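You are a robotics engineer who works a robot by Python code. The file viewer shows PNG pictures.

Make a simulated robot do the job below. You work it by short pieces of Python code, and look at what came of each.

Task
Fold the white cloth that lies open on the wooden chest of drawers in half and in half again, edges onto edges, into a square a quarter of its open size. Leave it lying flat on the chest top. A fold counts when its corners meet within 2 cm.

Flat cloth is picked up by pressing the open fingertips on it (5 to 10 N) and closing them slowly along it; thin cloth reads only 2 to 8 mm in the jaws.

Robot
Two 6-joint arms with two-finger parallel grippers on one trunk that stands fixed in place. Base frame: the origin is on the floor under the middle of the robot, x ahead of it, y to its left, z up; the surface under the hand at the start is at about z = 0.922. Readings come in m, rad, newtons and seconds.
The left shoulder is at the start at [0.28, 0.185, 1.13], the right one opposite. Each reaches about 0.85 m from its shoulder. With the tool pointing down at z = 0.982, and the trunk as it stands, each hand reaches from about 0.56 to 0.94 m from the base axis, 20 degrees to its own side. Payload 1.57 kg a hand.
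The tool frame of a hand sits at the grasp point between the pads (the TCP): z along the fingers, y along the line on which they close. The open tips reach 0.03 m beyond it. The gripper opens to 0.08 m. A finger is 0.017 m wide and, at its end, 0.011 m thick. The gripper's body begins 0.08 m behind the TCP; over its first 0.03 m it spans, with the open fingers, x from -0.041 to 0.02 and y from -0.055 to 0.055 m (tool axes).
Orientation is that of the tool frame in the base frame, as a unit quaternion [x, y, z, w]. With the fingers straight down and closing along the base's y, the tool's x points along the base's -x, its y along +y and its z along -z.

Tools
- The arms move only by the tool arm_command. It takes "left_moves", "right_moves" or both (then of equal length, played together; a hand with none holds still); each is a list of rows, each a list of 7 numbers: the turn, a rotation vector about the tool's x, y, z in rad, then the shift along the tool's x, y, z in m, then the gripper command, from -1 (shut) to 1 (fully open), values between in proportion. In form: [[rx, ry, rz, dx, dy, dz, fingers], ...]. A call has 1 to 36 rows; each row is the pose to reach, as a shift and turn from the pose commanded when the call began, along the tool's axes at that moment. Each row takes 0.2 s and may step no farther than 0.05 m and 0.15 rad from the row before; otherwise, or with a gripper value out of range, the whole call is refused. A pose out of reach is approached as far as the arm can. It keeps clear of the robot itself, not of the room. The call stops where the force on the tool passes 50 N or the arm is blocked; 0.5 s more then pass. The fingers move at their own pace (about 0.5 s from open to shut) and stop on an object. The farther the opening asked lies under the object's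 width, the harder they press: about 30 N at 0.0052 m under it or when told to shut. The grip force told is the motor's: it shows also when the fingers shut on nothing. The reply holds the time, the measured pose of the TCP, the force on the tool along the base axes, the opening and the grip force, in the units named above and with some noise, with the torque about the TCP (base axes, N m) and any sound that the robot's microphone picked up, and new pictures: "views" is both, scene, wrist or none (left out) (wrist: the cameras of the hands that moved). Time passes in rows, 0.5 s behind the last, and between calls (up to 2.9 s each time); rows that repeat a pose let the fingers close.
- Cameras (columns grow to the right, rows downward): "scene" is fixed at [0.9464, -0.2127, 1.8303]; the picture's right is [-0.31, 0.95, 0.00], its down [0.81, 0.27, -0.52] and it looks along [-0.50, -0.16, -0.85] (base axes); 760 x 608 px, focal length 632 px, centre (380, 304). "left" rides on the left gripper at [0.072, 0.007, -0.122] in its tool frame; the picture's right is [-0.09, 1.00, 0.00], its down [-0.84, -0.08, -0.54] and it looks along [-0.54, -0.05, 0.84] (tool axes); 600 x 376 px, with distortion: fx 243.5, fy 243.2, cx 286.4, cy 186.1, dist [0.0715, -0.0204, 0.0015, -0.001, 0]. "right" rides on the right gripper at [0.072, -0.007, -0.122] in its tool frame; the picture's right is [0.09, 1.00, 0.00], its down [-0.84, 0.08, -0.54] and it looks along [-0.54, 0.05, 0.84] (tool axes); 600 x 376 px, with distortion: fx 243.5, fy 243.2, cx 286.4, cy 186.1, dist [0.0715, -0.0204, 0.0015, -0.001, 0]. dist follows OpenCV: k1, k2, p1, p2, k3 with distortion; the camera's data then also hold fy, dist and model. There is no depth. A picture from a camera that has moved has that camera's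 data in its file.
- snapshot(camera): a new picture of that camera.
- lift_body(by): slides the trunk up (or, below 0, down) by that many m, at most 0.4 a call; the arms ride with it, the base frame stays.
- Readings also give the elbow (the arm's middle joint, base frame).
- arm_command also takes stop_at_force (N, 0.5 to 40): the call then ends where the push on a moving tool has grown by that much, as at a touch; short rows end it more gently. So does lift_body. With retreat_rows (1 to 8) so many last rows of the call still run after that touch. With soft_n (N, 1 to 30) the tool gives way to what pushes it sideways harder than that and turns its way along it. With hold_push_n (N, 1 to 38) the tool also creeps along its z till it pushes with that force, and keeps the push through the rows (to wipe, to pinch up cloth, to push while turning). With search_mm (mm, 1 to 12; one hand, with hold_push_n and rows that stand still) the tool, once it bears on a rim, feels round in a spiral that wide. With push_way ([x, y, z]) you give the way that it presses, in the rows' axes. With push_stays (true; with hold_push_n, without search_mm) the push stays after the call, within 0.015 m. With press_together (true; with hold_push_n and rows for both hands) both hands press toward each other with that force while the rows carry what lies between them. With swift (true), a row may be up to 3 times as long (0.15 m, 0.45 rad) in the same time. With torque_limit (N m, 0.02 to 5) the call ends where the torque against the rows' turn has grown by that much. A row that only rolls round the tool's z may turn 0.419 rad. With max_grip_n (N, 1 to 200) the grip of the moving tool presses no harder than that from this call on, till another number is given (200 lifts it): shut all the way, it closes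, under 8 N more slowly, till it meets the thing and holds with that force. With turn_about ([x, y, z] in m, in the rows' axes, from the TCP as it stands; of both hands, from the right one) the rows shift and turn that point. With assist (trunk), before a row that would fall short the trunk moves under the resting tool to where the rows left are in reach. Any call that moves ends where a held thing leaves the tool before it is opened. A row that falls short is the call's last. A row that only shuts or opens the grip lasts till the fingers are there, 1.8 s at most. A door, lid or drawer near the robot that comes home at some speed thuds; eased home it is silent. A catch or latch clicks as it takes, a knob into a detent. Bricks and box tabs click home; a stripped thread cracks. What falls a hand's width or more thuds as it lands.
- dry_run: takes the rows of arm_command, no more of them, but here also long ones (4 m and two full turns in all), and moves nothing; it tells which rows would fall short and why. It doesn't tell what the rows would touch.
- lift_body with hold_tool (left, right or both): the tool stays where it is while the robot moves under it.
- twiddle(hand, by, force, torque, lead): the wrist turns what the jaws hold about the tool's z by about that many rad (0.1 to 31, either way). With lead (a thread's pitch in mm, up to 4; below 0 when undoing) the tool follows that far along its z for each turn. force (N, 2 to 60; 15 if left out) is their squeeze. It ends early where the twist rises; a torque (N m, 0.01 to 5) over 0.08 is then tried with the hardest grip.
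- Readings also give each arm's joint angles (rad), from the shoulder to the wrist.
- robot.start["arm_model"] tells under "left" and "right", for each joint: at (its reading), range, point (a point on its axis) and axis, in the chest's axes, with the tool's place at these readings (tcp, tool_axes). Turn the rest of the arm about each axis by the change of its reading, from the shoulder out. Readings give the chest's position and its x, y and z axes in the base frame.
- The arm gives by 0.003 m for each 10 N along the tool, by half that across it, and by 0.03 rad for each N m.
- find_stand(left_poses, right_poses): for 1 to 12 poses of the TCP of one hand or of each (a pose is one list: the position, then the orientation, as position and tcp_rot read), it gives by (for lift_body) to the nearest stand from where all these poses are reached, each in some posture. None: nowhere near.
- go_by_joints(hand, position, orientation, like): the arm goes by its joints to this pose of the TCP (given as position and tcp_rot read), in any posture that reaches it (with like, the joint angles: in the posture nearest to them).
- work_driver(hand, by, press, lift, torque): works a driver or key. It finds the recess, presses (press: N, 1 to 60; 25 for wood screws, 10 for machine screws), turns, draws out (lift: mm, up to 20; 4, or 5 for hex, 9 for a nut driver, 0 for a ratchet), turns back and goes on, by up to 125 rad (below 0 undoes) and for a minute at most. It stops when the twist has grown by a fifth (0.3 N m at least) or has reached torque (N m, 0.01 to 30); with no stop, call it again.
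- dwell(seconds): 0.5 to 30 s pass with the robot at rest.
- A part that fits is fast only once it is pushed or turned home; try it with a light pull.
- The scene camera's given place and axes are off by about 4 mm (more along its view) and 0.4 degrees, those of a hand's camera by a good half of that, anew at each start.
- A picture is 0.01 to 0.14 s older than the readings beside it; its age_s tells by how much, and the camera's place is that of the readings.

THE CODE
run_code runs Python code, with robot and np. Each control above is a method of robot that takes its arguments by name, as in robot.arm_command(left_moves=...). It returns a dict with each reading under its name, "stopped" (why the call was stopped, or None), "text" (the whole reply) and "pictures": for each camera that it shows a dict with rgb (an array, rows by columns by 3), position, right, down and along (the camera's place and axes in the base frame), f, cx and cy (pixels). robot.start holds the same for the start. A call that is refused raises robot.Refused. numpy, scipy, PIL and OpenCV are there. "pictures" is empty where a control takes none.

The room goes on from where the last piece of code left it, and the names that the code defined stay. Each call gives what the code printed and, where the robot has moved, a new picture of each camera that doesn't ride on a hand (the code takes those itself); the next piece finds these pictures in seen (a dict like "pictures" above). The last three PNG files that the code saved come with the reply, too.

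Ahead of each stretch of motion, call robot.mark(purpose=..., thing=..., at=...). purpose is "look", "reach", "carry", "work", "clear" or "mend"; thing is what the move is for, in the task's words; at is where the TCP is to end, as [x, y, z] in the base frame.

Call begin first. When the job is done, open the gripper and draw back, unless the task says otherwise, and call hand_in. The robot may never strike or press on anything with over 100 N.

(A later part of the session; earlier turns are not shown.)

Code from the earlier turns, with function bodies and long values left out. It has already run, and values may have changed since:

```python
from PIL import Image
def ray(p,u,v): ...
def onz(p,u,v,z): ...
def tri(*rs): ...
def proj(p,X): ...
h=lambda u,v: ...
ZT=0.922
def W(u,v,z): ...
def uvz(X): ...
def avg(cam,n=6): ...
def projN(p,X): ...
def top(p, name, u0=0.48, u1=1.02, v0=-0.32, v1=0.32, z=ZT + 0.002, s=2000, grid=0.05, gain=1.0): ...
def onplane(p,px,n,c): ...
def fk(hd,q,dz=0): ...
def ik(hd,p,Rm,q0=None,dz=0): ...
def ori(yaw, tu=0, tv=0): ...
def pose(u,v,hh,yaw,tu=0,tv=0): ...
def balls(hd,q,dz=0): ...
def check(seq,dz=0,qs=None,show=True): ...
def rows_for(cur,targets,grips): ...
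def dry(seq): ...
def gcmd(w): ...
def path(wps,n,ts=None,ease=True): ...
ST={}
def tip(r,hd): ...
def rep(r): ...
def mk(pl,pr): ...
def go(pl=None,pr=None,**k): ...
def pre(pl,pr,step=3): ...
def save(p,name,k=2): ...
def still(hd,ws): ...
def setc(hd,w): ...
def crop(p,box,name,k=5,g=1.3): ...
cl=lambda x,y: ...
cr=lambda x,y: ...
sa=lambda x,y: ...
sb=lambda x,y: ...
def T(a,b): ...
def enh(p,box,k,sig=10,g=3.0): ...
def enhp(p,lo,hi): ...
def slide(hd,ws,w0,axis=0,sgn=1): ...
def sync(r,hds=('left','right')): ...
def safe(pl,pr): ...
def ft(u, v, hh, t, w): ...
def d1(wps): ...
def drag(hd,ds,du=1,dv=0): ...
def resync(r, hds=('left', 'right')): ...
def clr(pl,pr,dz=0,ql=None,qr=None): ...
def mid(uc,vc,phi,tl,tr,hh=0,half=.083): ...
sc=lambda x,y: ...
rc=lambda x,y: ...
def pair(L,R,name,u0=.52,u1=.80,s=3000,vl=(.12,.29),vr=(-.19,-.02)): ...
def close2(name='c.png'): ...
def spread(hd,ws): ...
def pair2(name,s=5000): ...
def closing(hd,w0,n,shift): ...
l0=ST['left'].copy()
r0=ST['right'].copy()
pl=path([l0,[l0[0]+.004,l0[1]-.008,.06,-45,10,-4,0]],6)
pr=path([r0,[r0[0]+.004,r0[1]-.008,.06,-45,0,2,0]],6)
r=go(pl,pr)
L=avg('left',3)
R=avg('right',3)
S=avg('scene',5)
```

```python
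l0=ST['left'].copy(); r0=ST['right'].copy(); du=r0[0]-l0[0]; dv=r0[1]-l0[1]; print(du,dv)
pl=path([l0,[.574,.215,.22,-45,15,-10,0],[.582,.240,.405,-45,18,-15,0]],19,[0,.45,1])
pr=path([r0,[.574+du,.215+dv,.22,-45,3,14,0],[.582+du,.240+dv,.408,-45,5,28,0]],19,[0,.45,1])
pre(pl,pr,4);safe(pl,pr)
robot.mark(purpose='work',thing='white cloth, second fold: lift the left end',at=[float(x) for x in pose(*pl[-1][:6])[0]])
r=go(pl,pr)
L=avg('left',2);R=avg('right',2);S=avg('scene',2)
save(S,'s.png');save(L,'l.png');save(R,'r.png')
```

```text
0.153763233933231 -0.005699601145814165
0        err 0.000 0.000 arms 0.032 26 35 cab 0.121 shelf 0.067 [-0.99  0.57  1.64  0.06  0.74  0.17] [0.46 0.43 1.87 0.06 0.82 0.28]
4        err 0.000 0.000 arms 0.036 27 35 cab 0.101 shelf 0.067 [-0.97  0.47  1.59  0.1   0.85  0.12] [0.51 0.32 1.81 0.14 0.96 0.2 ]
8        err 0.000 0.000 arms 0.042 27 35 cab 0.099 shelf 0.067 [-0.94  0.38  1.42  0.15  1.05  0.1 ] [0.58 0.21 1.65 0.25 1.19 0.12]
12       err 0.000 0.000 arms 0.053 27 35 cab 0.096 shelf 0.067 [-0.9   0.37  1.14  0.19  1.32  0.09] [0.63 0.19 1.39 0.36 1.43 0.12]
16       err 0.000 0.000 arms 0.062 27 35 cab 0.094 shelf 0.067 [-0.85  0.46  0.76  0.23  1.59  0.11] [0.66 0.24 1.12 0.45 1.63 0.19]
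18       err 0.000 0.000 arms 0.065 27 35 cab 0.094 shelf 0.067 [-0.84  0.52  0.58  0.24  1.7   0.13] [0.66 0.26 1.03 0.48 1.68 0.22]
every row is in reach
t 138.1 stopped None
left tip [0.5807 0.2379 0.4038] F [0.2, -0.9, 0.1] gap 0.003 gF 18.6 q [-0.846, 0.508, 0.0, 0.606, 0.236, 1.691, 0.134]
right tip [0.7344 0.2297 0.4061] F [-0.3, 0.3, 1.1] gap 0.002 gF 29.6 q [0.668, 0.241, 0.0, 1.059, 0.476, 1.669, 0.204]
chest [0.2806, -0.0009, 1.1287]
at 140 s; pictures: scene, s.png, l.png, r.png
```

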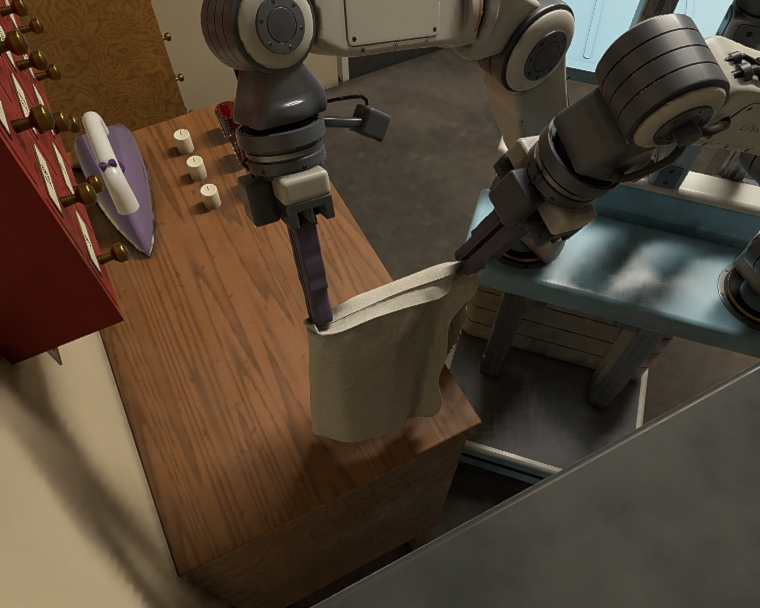

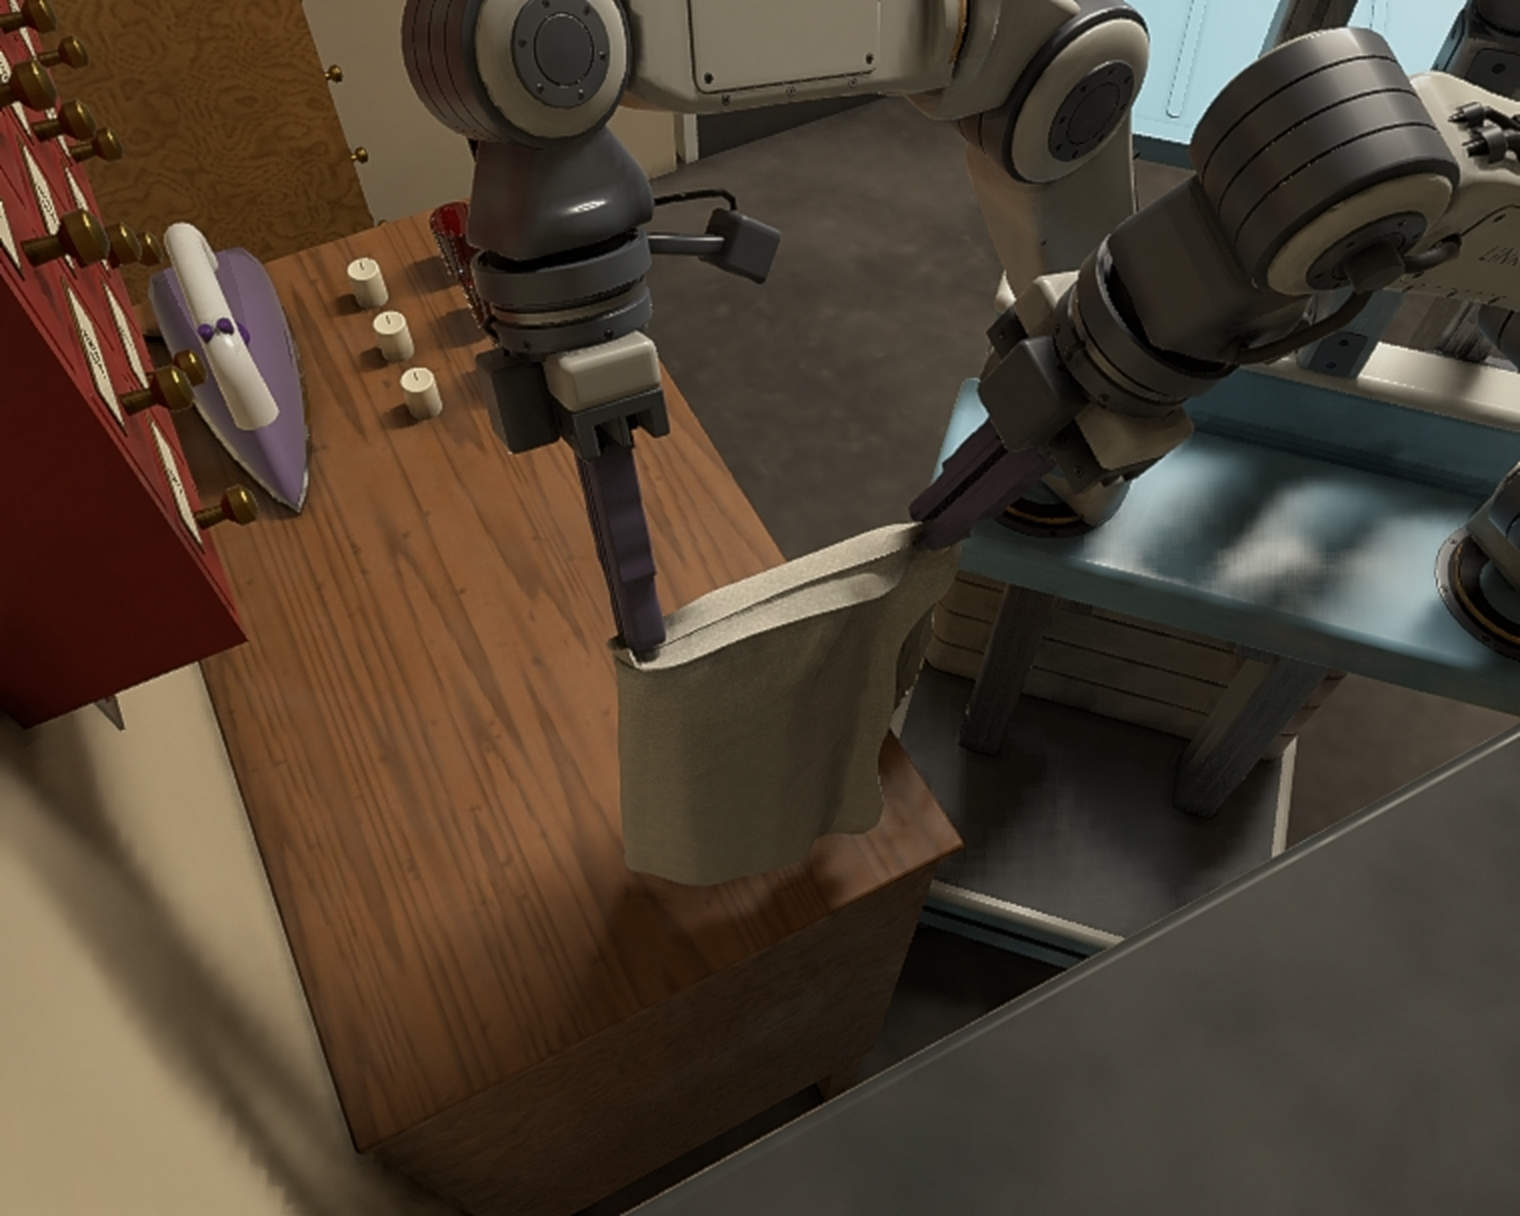

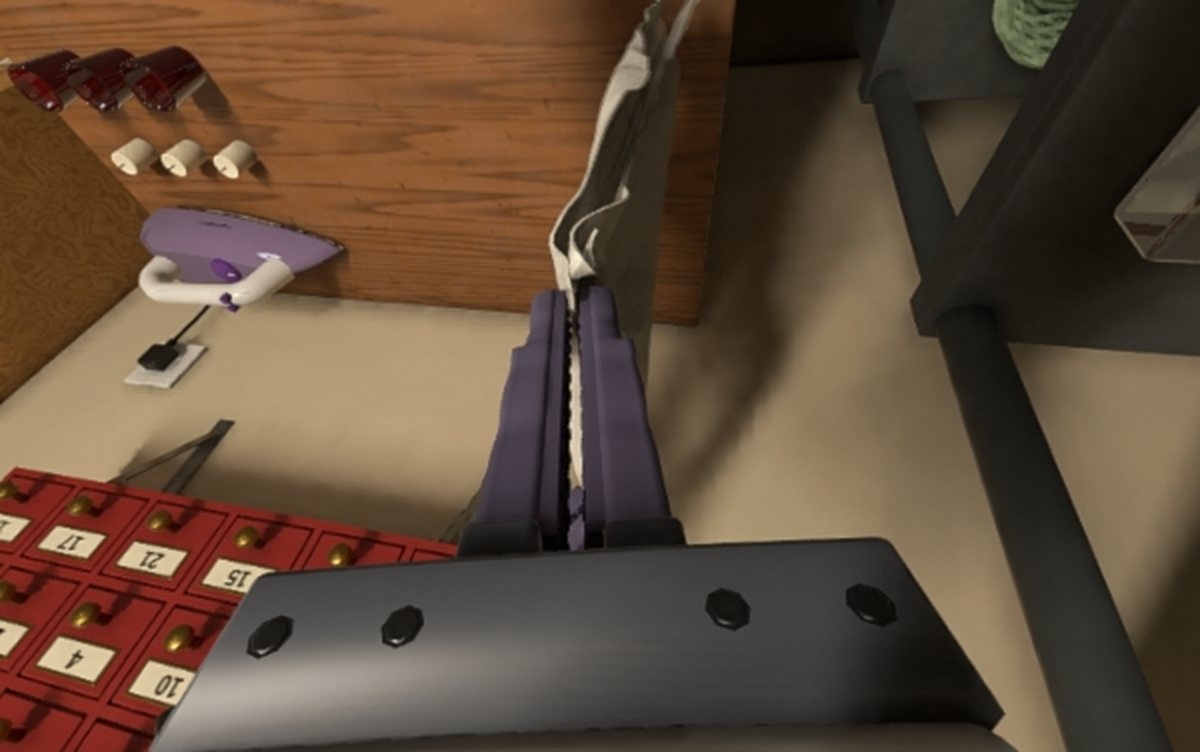

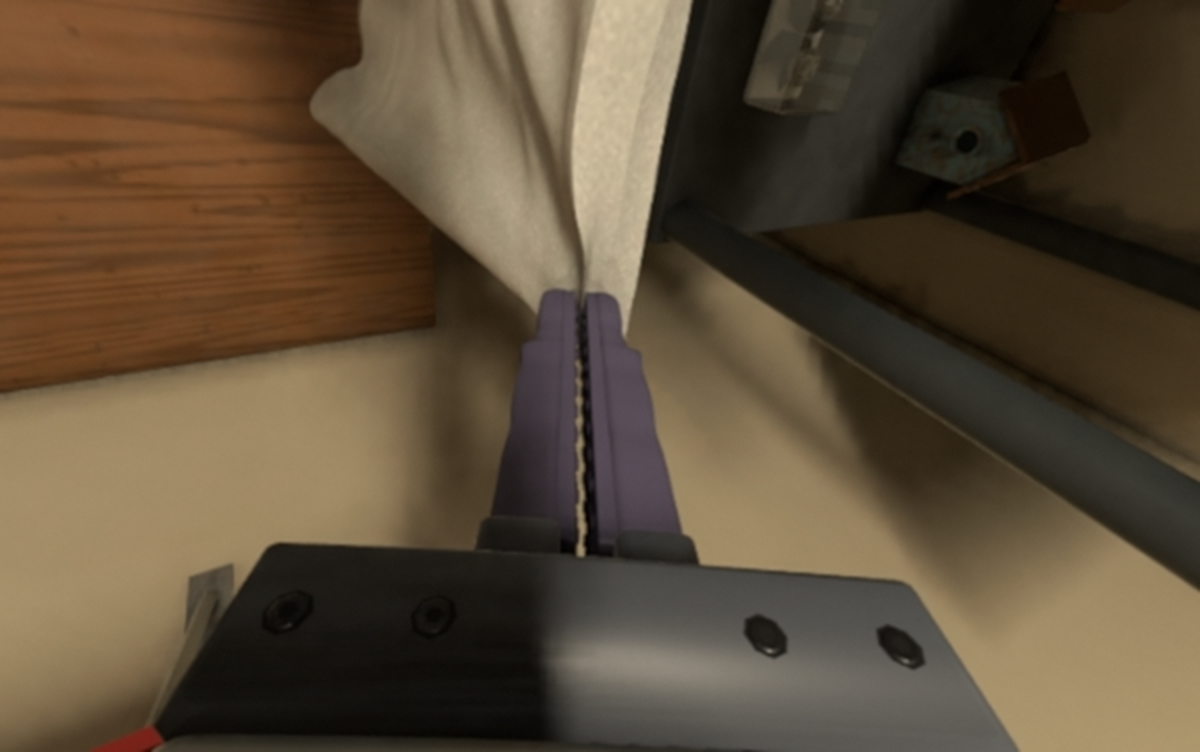

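```python
wp=[(.240,.405,18,-15,5,28),(.295,.397,21,-5,5,35),(.316,.375,20,-1,4,37),(.316,.338,17,-2,3,35),(.285,.318,16,-8,2,31),(.21,.315,15,-19,1,26),(.138,.305,15,-30,0,23),(.062,.235,14,-39,0,21),(.003,.175,12,-46,0,20)]
ts=np.cumsum([0,4.5,3,2.5,2.5,4,3.5,5,5])
pl=path([[.582,v,hh,-45,a,b,0] for v,hh,a,b,c,d in wp],34,ts)
pr=path([[.582+du,v+dv,hh+.003,-45,c,d,0] for v,hh,a,b,c,d in wp],34,ts)
pre(pl,pr,3);safe(pl,pr)
print(T(ray(S,*h(630,868)),ray(R,*h(312,108))))
```

```text
0        err 0.000 0.000 arms 0.065 27 35 cab 0.095 shelf 0.067 [-0.84  0.51  0.6   0.23  1.69  0.12] [0.65 0.26 1.03 0.49 1.67 0.22]
3        err 0.000 0.000 arms 0.066 27 35 cab 0.097 shelf 0.067 [-0.82  0.46  0.69  0.16  1.64  0.08] [0.63 0.25 1.07 0.53 1.62 0.24]
6        err 0.000 0.000 arms 0.066 27 35 cab 0.100 shelf 0.067 [-0.81  0.42  0.77  0.08  1.58  0.04] [0.59 0.25 1.13 0.58 1.54 0.24]
9        err 0.000 0.000 arms 0.063 27 35 cab 0.097 shelf 0.067 [-0.8   0.39  0.88  0.01  1.52  0.02] [0.56 0.25 1.22 0.61 1.46 0.23]
12       err 0.000 0.000 arms 0.059 27 35 cab 0.092 shelf 0.067 [-0.79  0.39  1.02  0.04  1.43  0.01] [0.54 0.25 1.35 0.58 1.37 0.18]
15       err 0.000 0.000 arms 0.065 27 35 cab 0.086 shelf 0.067 [-0.82  0.4   1.09  0.19  1.38  0.02] [0.62 0.24 1.37 0.5  1.43 0.12]
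18       err 0.000 0.000 arms 0.075 27 35 cab 0.082 shelf 0.067 [-0.88  0.41  1.13  0.36  1.32  0.05] [0.75 0.24 1.36 0.44 1.52 0.01]
21       err 0.000 0.000 arms 0.073 35  9 cab 0.079 shelf 0.067 [-0.94  0.41  1.23  0.54  1.18  0.03] [ 0.89  0.25  1.37  0.39  1.57 -0.12]
24       err 0.000 0.000 arms 0.056 35  8 cab 0.079 shelf 0.067 [-1.    0.45  1.38  0.69  1.01 -0.08] [ 1.    0.27  1.49  0.37  1.47 -0.27]
27       err 0.000 0.000 arms 0.046 35  7 cab 0.079 shelf 0.067 [-1.04  0.51  1.44  0.83  0.91 -0.18] [ 1.07  0.31  1.56  0.35  1.39 -0.37]
30       err 0.000 0.000 arms 0.043 35  6 cab 0.079 shelf 0.067 [-1.07  0.57  1.47  0.94  0.86 -0.27] [ 1.12  0.35  1.59  0.34  1.34 -0.44]
33       err 0.000 0.000 arms 0.043 35  6 cab 0.079 shelf 0.067 [-1.08  0.61  1.47  1.    0.84 -0.32] [ 1.15  0.38  1.6   0.34  1.31 -0.48]
every row is in reach
(array([0.7564, 0.1879, 0.0191]), np.float64(0.0031))
at 140 s; pictures: scene
```

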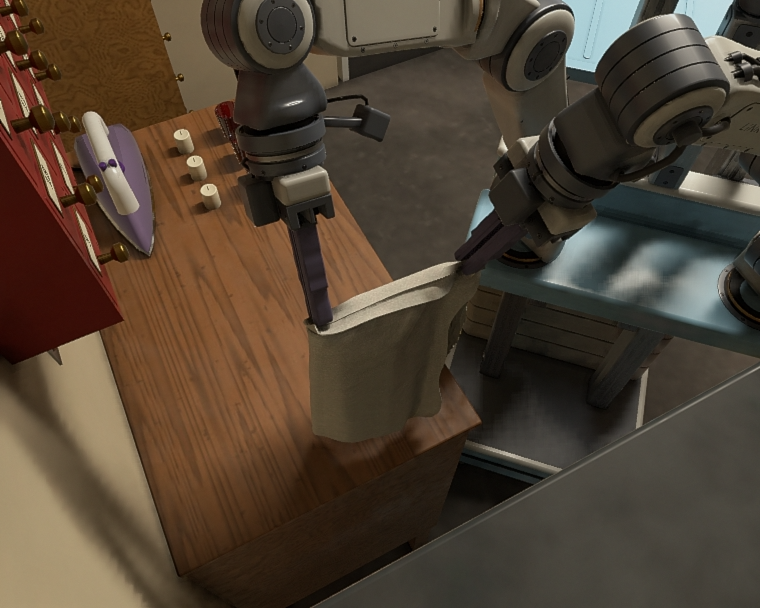

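```python
wp=[(.240,.405,18,-15,5,28),(.315,.402,22,-2,5,38),(.347,.378,21,3,4,41),(.345,.340,17,2,3,39),(.305,.320,16,-5,2,34),(.22,.318,15,-17,1,27),(.138,.308,15,-30,0,23),(.062,.238,14,-39,0,21),(.003,.178,12,-46,0,20)]
ts=np.cumsum([0,5.5,3,2.5,2.8,4,3.7,5,5])
pl=path([[.582,v,hh,-45,a,b,0] for v,hh,a,b,c,d in wp],36,ts)
pr=path([[.582+du,v+dv,hh+.003,-45,c,d,0] for v,hh,a,b,c,d in wp],36,ts)
pre(pl[:16],pr[:16],3);safe(pl,pr)
robot.mark(purpose='work',thing='white cloth, second fold: lay its lower half flat',at=[float(x) for x in pose(*pl[-1][:6])[0]])
r=go(pl,pr)
L=avg('left',3);R=avg('right',3);S=avg('scene',5)
top(S,'t.png',.50,.82,-.1,.30,s=3200,grid=.02,z=ZT+.003,gain=1.2);save(L,'l.png');save(R,'r.png')
```

```text
0        err 0.000 0.000 arms 0.065 27 35 cab 0.095 shelf 0.067 [-0.84  0.5   0.61  0.23  1.69  0.12] [0.65 0.26 1.03 0.49 1.67 0.22]
3        err 0.000 0.000 arms 0.067 27 35 cab 0.097 shelf 0.067 [-0.82  0.46  0.69  0.16  1.63  0.08] [0.63 0.25 1.07 0.54 1.62 0.24]
6        err 0.000 0.000 arms 0.068 27 35 cab 0.100 shelf 0.067 [-0.81  0.42  0.76  0.07  1.59  0.04] [0.59 0.25 1.12 0.6  1.54 0.25]
9        err 0.000 0.000 arms 0.066 27 35 cab 0.099 shelf 0.060 [-0.78  0.39  0.83 -0.02  1.54 -0.01] [0.54 0.25 1.18 0.65 1.45 0.25]
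12       err 0.000 0.000 arms 0.061 27 35 cab 0.095 shelf 0.051 [-0.77  0.39  0.97 -0.04  1.46 -0.02] [0.51 0.25 1.32 0.67 1.34 0.19]
15       err 0.000 0.000 arms 0.062 27 35 cab 0.088 shelf 0.067 [-0.78  0.39  1.07  0.07  1.4  -0.  ] [0.55 0.25 1.39 0.59 1.35 0.14]
every row is in reach
t 147.4 stopped None
left tip [0.5797 0.0026 0.1768] F [-0.4, 0.1, -0.1] gap 0.003 gF 18.2 q [-1.087, 0.602, 0.0, 1.47, 0.995, 0.841, -0.311]
right tip [ 0.7357 -0.0042  0.1767] F [-1.0, 0.9, 0.0] gap 0.002 gF 30.0 q [1.157, 0.377, 0.0, 1.602, 0.337, 1.307, -0.487]
chest [0.2806, -0.001, 1.1287]
at 147 s; pictures: scene, t.png, l.png, r.png
```

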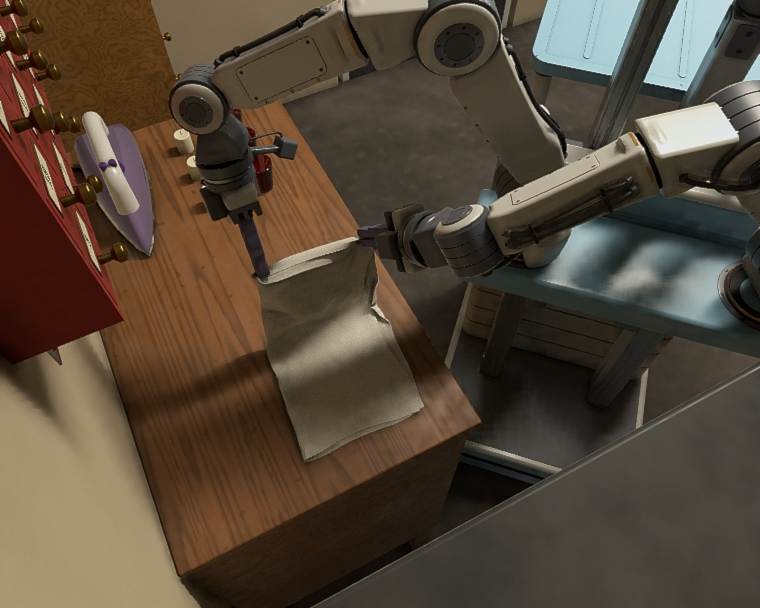

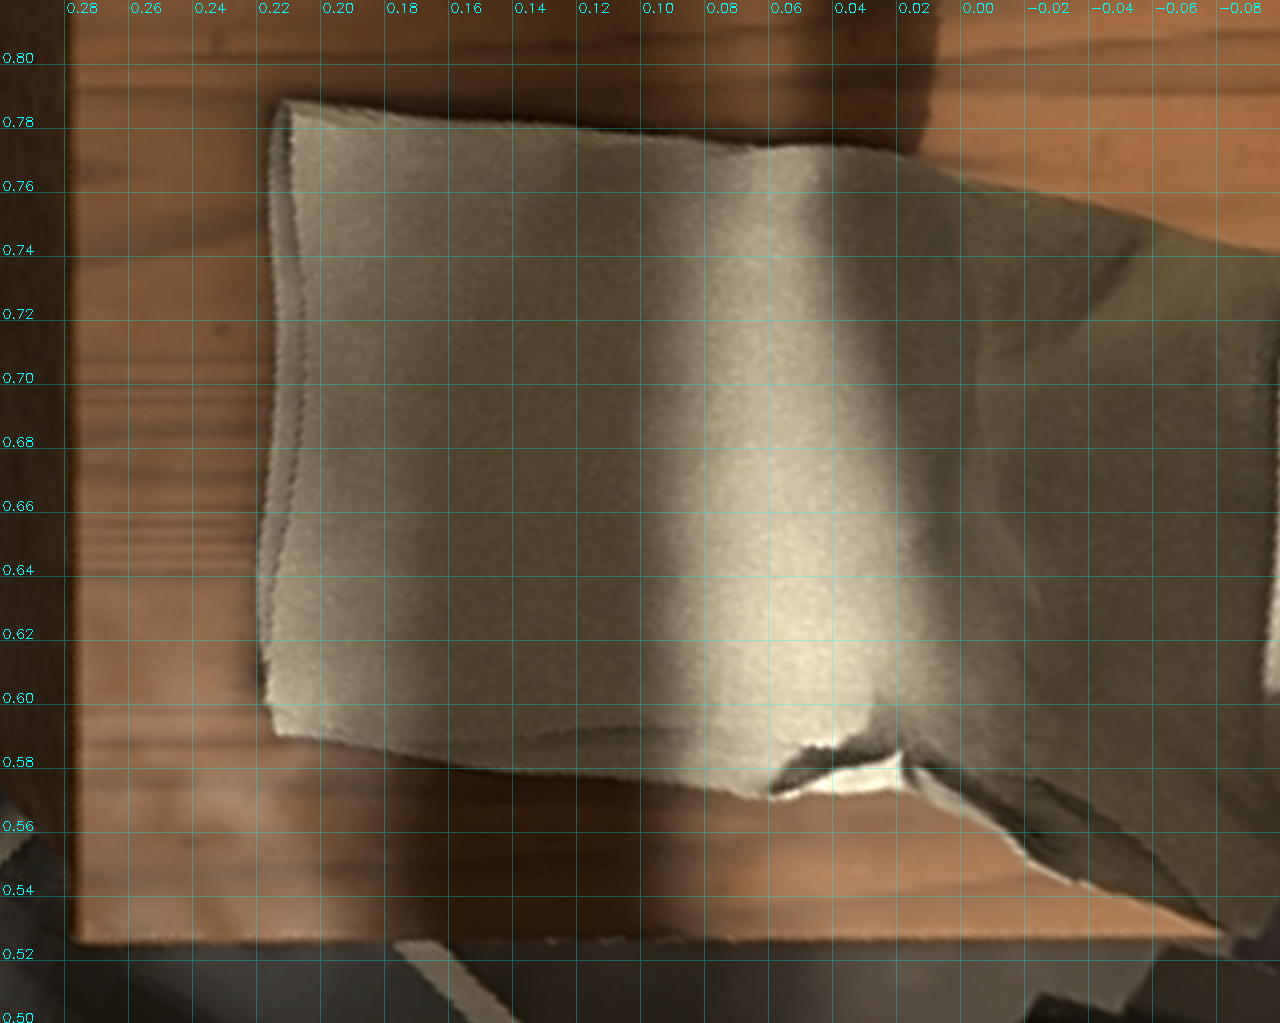

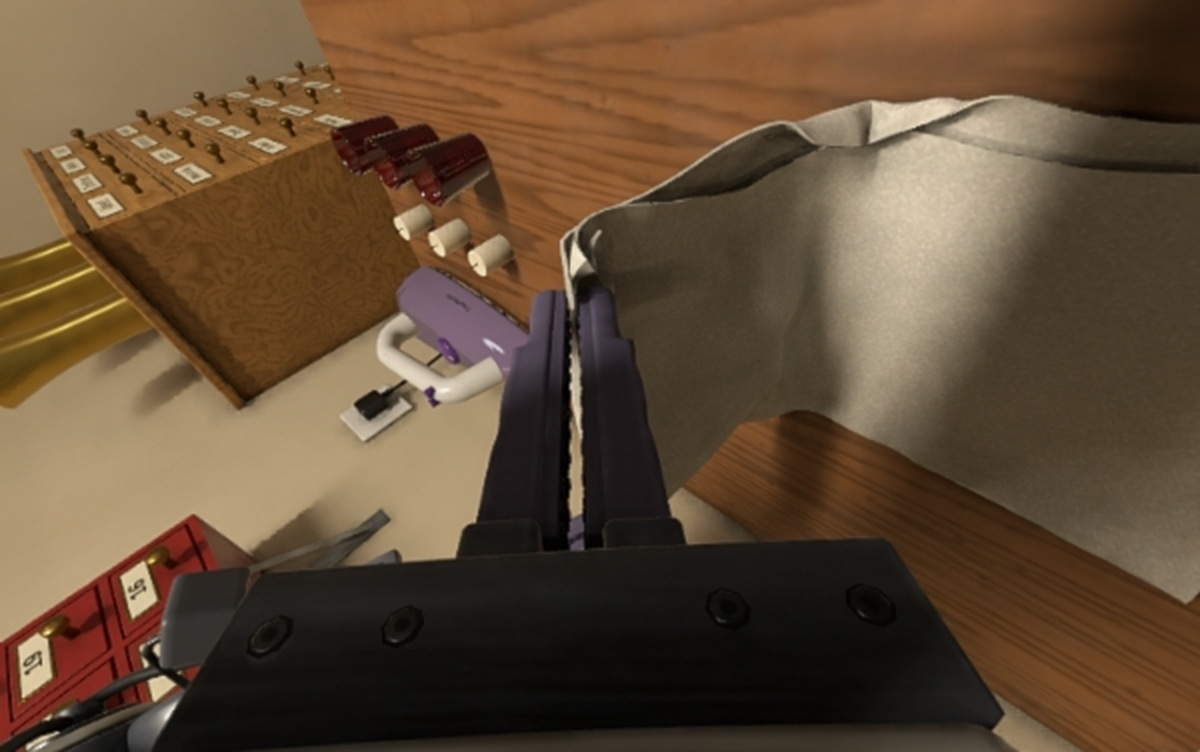

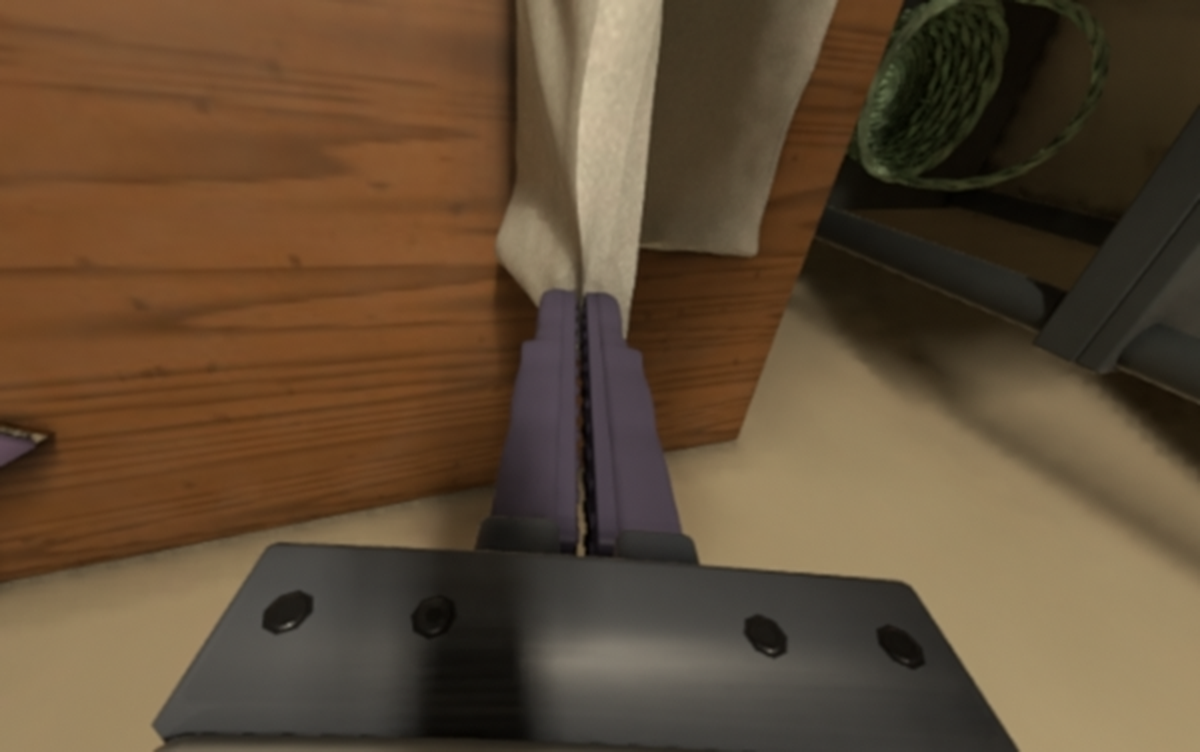

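```python
wp=[(.003,.178,12,-46,20,0),(.045,.167,12,-38,19,.25),(.105,.122,11,-23,17,.6),(.165,.064,9,-8,14,.9),(.197,.030,7,-1,11,1)]
ts=[0,.22,.5,.78,1]
pl=path([[.582+.028*s,v,hh,-45,a,b,0] for v,hh,a,b,d,s in wp],16,ts)
pr=path([[.582+du+.029*s,v+dv-.001*s,hh+.003-.001*s,-45,0,d,0] for v,hh,a,b,d,s in wp],16,ts)
pre(pl,pr,3);safe(pl,pr)
robot.mark(purpose='work',thing='white cloth, second fold: edge onto edge',at=[float(x) for x in pose(*pl[-1][:6])[0]])
r=go(pl,pr)
L=avg('left',3);R=avg('right',3);S=avg('scene',5)
def pair3(name,s=4500,z=.004):
    a=top(L,None,.54,.67,.12,.27,s=s,grid=.01,z=ZT+z,gain=1.5);b=top(R,None,.69,.82,.12,.27,s=s,grid=.01,z=ZT+z,gain=1.4)
    Image.fromarray(np.hstack([a,b])).save(name)
pair3('b.png');close2();crop(S,(260,290,450,480),'s.png',6,1.6)
```

```text
0        err 0.000 0.000 arms 0.044 35  6 cab 0.078 shelf 0.067 [-1.08  0.6   1.46  0.97  0.85 -0.3 ] [ 1.14  0.37  1.6   0.34  1.31 -0.46]
3        err 0.000 0.000 arms 0.055 35  6 cab 0.073 shelf 0.067 [-1.05  0.59  1.44  0.82  0.86 -0.21] [ 1.06  0.36  1.64  0.34  1.25 -0.4 ]
6        err 0.000 0.000 arms 0.069 27 35 cab 0.066 shelf 0.067 [-1.04  0.62  1.41  0.55  0.86 -0.06] [ 0.93  0.39  1.71  0.34  1.11 -0.31]
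9        err 0.000 0.000 arms 0.046 27 35 cab 0.073 shelf 0.067 [-1.04  0.69  1.38  0.25  0.86  0.11] [ 0.78  0.46  1.77  0.33  0.94 -0.2 ]
12       err 0.000 0.000 arms 0.034 27 35 cab 0.092 shelf 0.067 [-1.03  0.77  1.35  0.05  0.87  0.22] [ 0.67  0.54  1.78  0.31  0.82 -0.09]
15       err 0.000 0.000 arms 0.030 27 35 cab 0.103 shelf 0.067 [-1.03  0.81  1.33 -0.02  0.88  0.25] [ 0.61  0.58  1.77  0.27  0.77 -0.02]
every row is in reach
t 151.0 stopped None
left tip [0.6087 0.1958 0.0284] F [0.7, -1.1, 0.4] gap 0.003 gF 18.8 q [-1.031, 0.801, 0.0, 1.346, -0.017, 0.869, 0.255]
right tip [0.7643 0.1868 0.0309] F [-0.2, 0.2, -0.2] gap 0.002 gF 30.4 q [0.625, 0.579, 0.0, 1.785, 0.283, 0.759, -0.051]
chest [0.2806, -0.001, 1.1287]
at 151 s; pictures: scene, b.png, c.png, s.png
```

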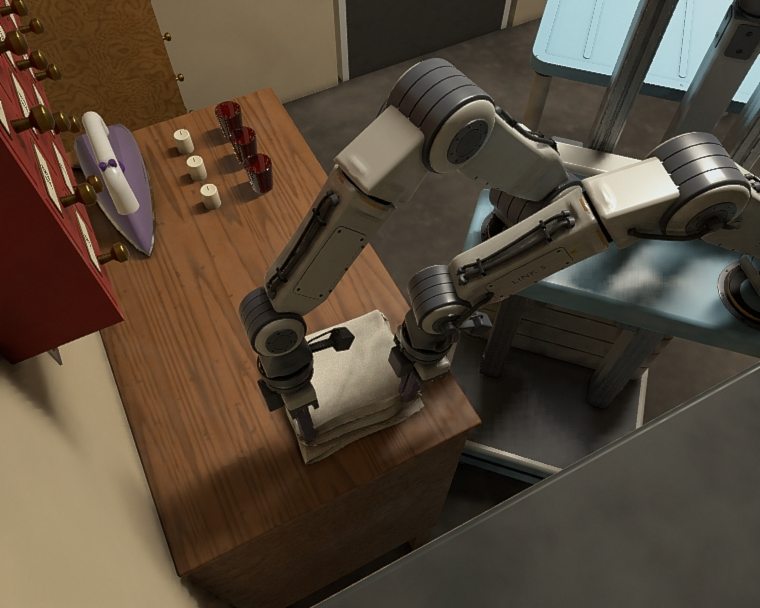

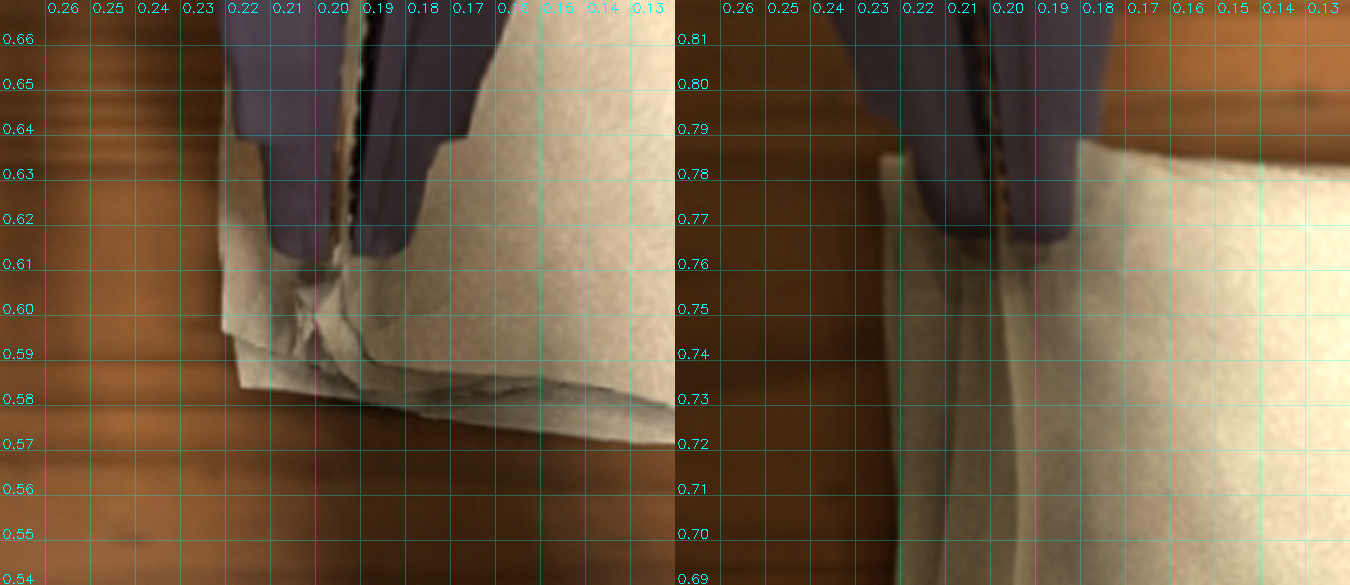

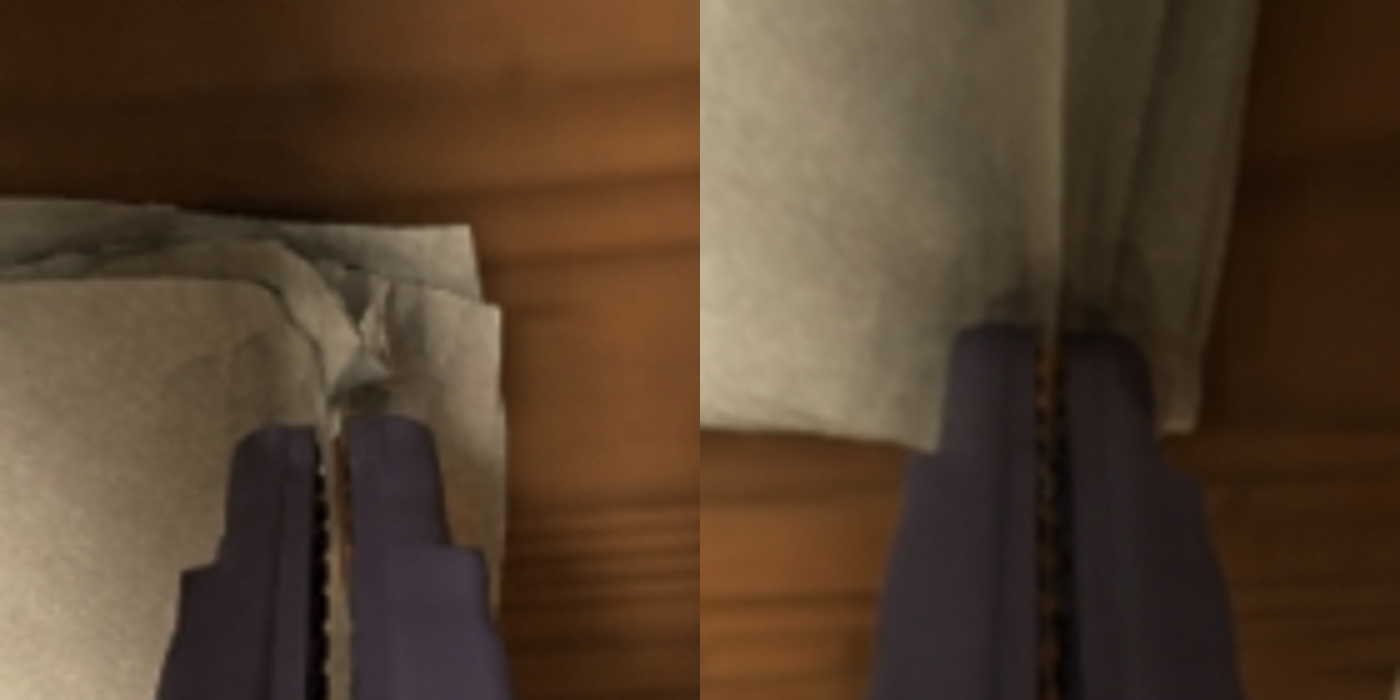

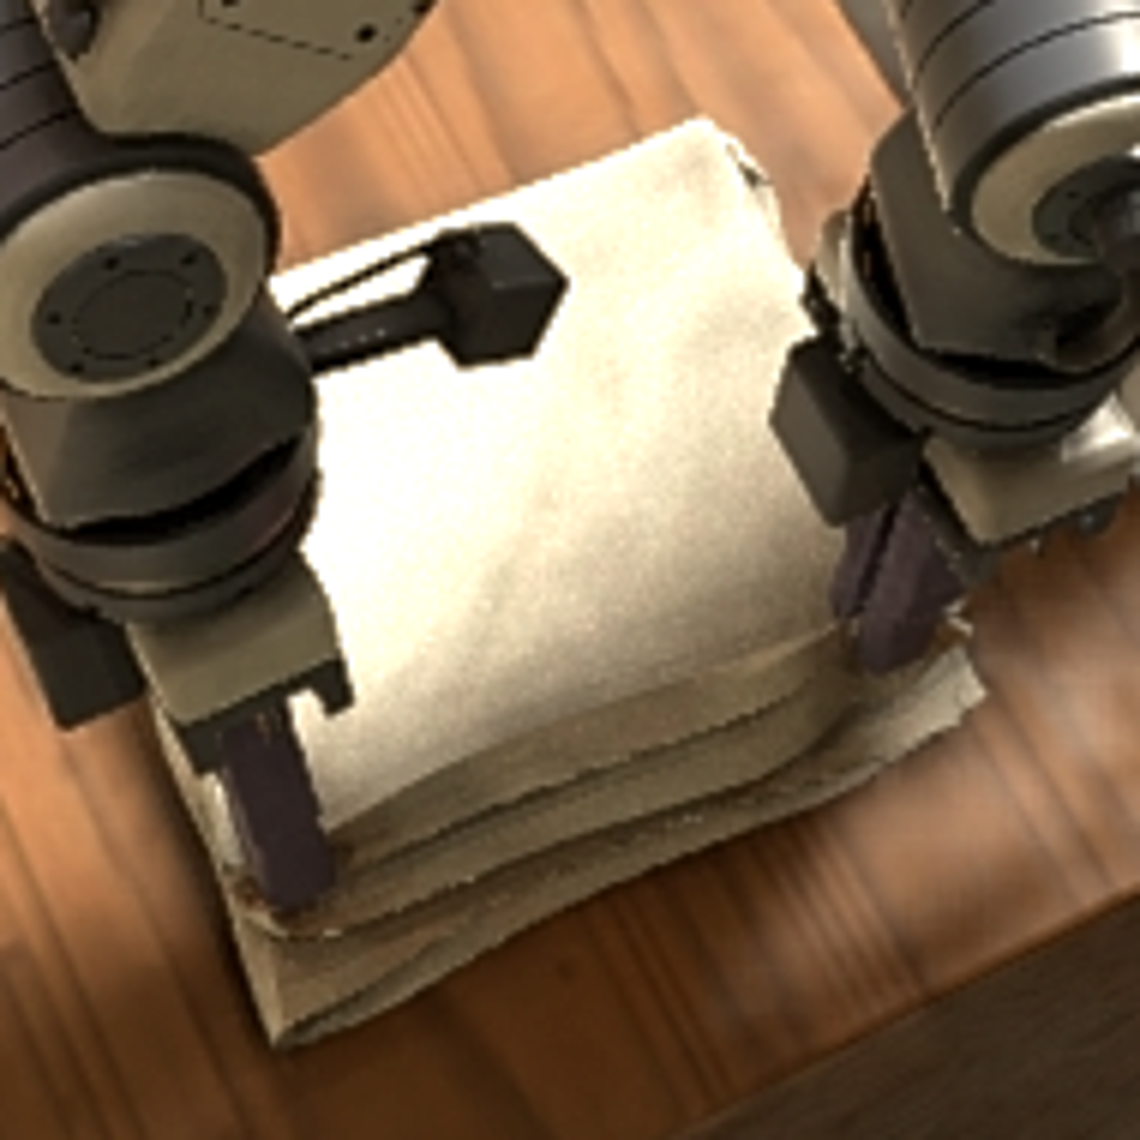

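```python
l0=ST['left'].copy(); r0=ST['right'].copy()
pl=path([l0,[l0[0]+.001,.2015,.024,-45,6,-1,0],[l0[0]+.001,.1955,.0125,-45,5,-1,0]],5,[0,.4,1])
pr=path([r0,[r0[0]+.001,.193,.026,-45,0,8,0],[r0[0]+.001,.187,.014,-45,0,0,0]],5,[0,.4,1])
safe(pl,pr); r=go(pl,pr)
L=avg('left',2);R=avg('right',2);close2('a.png')
def spread2(hd,ws):
    return np.array([np.r_[ST[hd][:6]+[0,max(w-.0025,0)/2,0,0,0,0],w] for w in ws])
ws=[0]*4+[.007,.011,.015,.019,.023,.028,.028]
pl,pr=spread2('left',ws),spread2('right',ws);safe(pl,pr)
robot.mark(purpose='work',thing='white cloth, smooth the corners down',at=[float(x) for x in pose(*pl[-1][:6])[0]])
r=go(pl,pr,hold_push_n=5);resync(r)
L=avg('left',3);R=avg('right',3);S=avg('scene',5)
close2();crop(S,(260,290,450,480),'s.png',6,1.4)
```

```text
t 152.6 stopped None
left tip [0.6084 0.1937 0.0121] F [1.0, -0.5, 1.3] gap 0.003 gF 18.2 q [-1.031, 0.855, 0.0, 1.295, -0.002, 0.899, 0.246]
right tip [0.7651 0.1863 0.012 ] F [-0.5, 0.1, -0.4] gap 0.002 gF 30.4 q [0.522, 0.628, 0.0, 1.742, 0.003, 0.766, 0.26]
chest [0.2806, -0.0009, 1.1287]
t 155.2 stopped None
left tip [0.6096 0.2049 0.0034] F [-0.7, 0.4, 2.8] gap 0.0279 gF 0.0 q [-1.007, 0.864, 0.0, 1.309, 0.003, 0.878, 0.218]
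right tip [0.7666 0.1977 0.0029] F [-1.3, -1.5, 4.9] gap 0.0279 gF 0.0 q [0.494, 0.654, 0.0, 1.731, 0.0, 0.749, 0.291]
chest [0.2803, -0.0009, 1.1289]
at 155 s; pictures: scene, a.png, c.png, s.png
```

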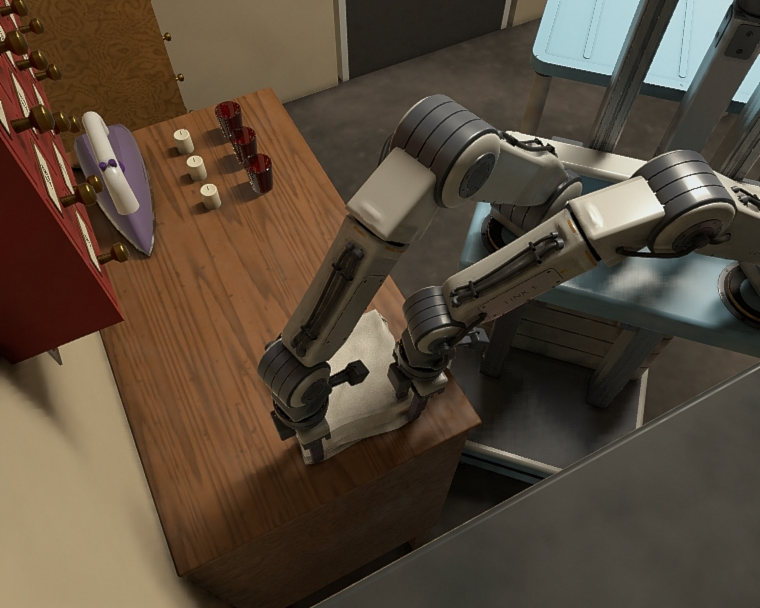

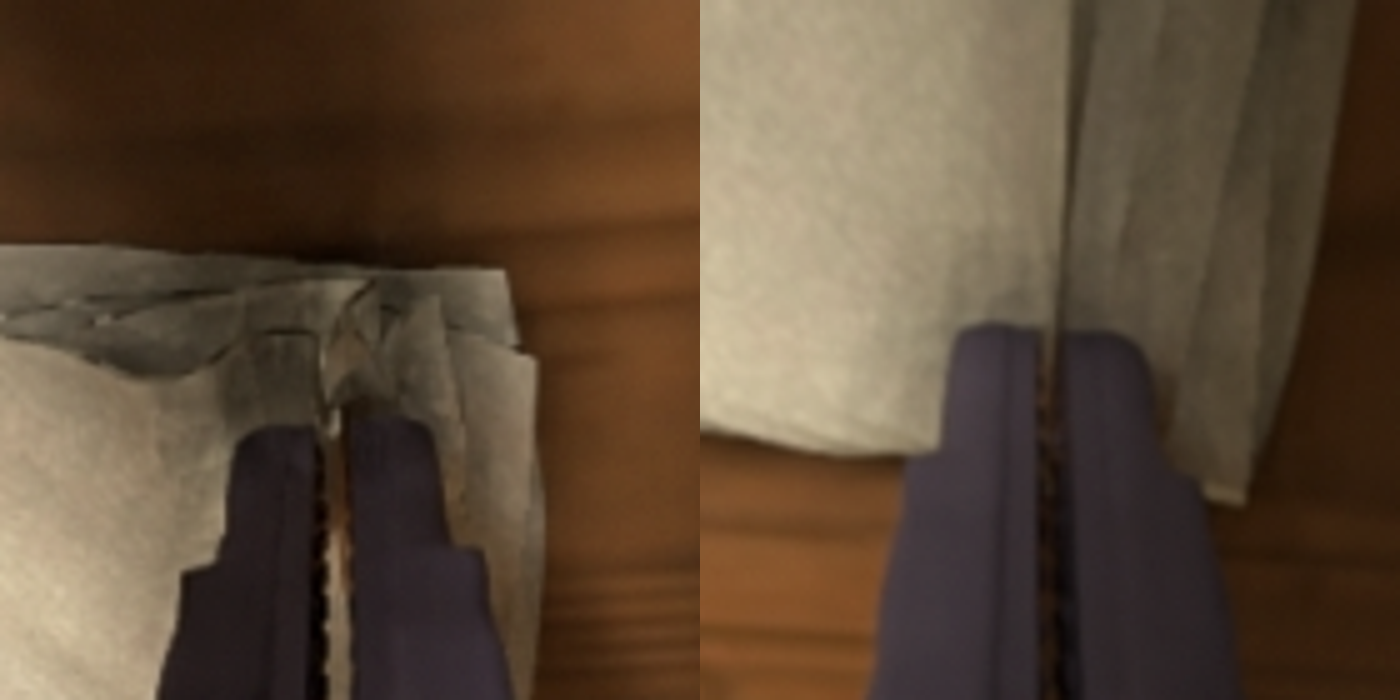

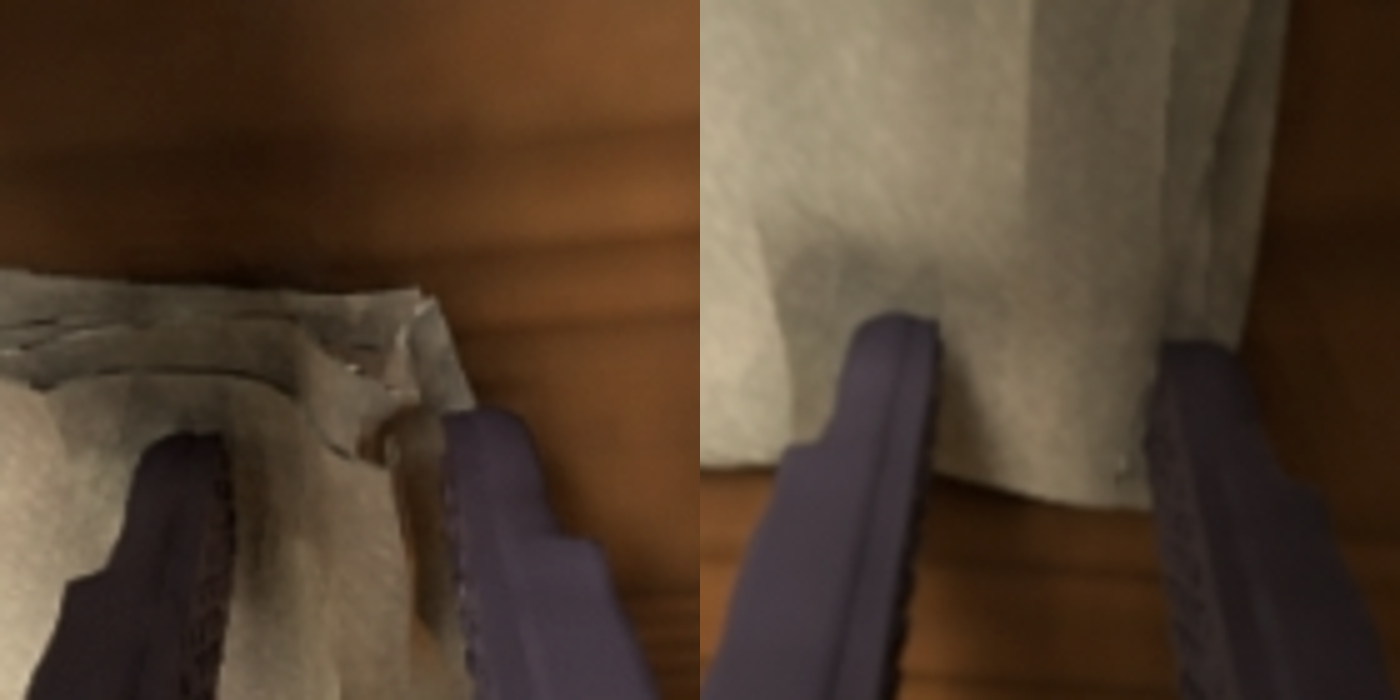

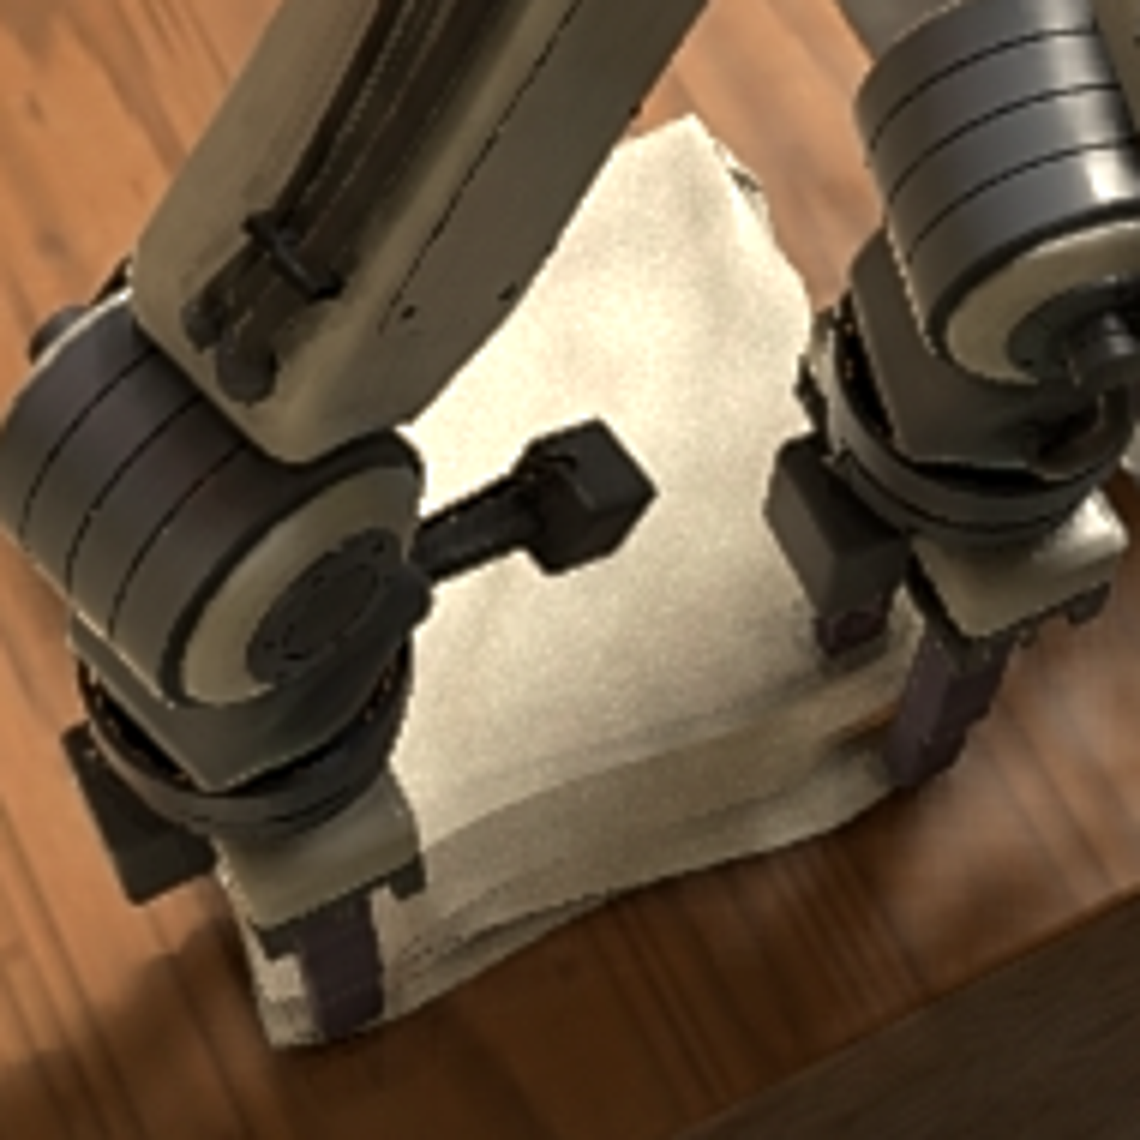

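```python
L1=avg('left',8)
l0=ST['left'].copy(); r0=ST['right'].copy()
pl=path([l0,[l0[0],l0[1],.022,-45,5,-1,.034],[l0[0]+.002,l0[1]+.004,.045,-45,5,-1,.05]],6)
pr=path([r0,[r0[0],r0[1],.022,-45,0,0,.034],[r0[0]+.004,r0[1]-.01,.05,-45,0,0,.05]],6)
safe(pl,pr)
robot.mark(purpose='clear',thing='white cloth',at=[float(x) for x in pose(*pl[-1][:6])[0]])
r=go(pl,pr)
L=avg('left',10);R=avg('right',6);S=avg('scene',10)
Image.fromarray(np.hstack([crop(L1,(250,100,330,190),None,9,1.7),crop(L,(250,80,330,170),None,9,1.7)])).save('a.png')
pair3('b.png',z=.007);crop(S,(280,360,450,480),'s.png',8,1.4)
```

```text
t 156.9 stopped None
left tip [0.6116 0.2092 0.0434] F [0.5, 0.3, -1.0] gap 0.0498 gF 0.1 q [-1.002, 0.806, 0.0, 1.271, -0.003, 0.972, 0.218]
right tip [0.7686 0.1879 0.0502] F [-0.6, -0.4, -0.6] gap 0.0499 gF 0.1 q [0.517, 0.572, 0.0, 1.689, 0.0, 0.871, 0.267]
chest [0.2806, -0.0009, 1.1287]
at 157 s; pictures: scene, a.png, b.png, s.png
```

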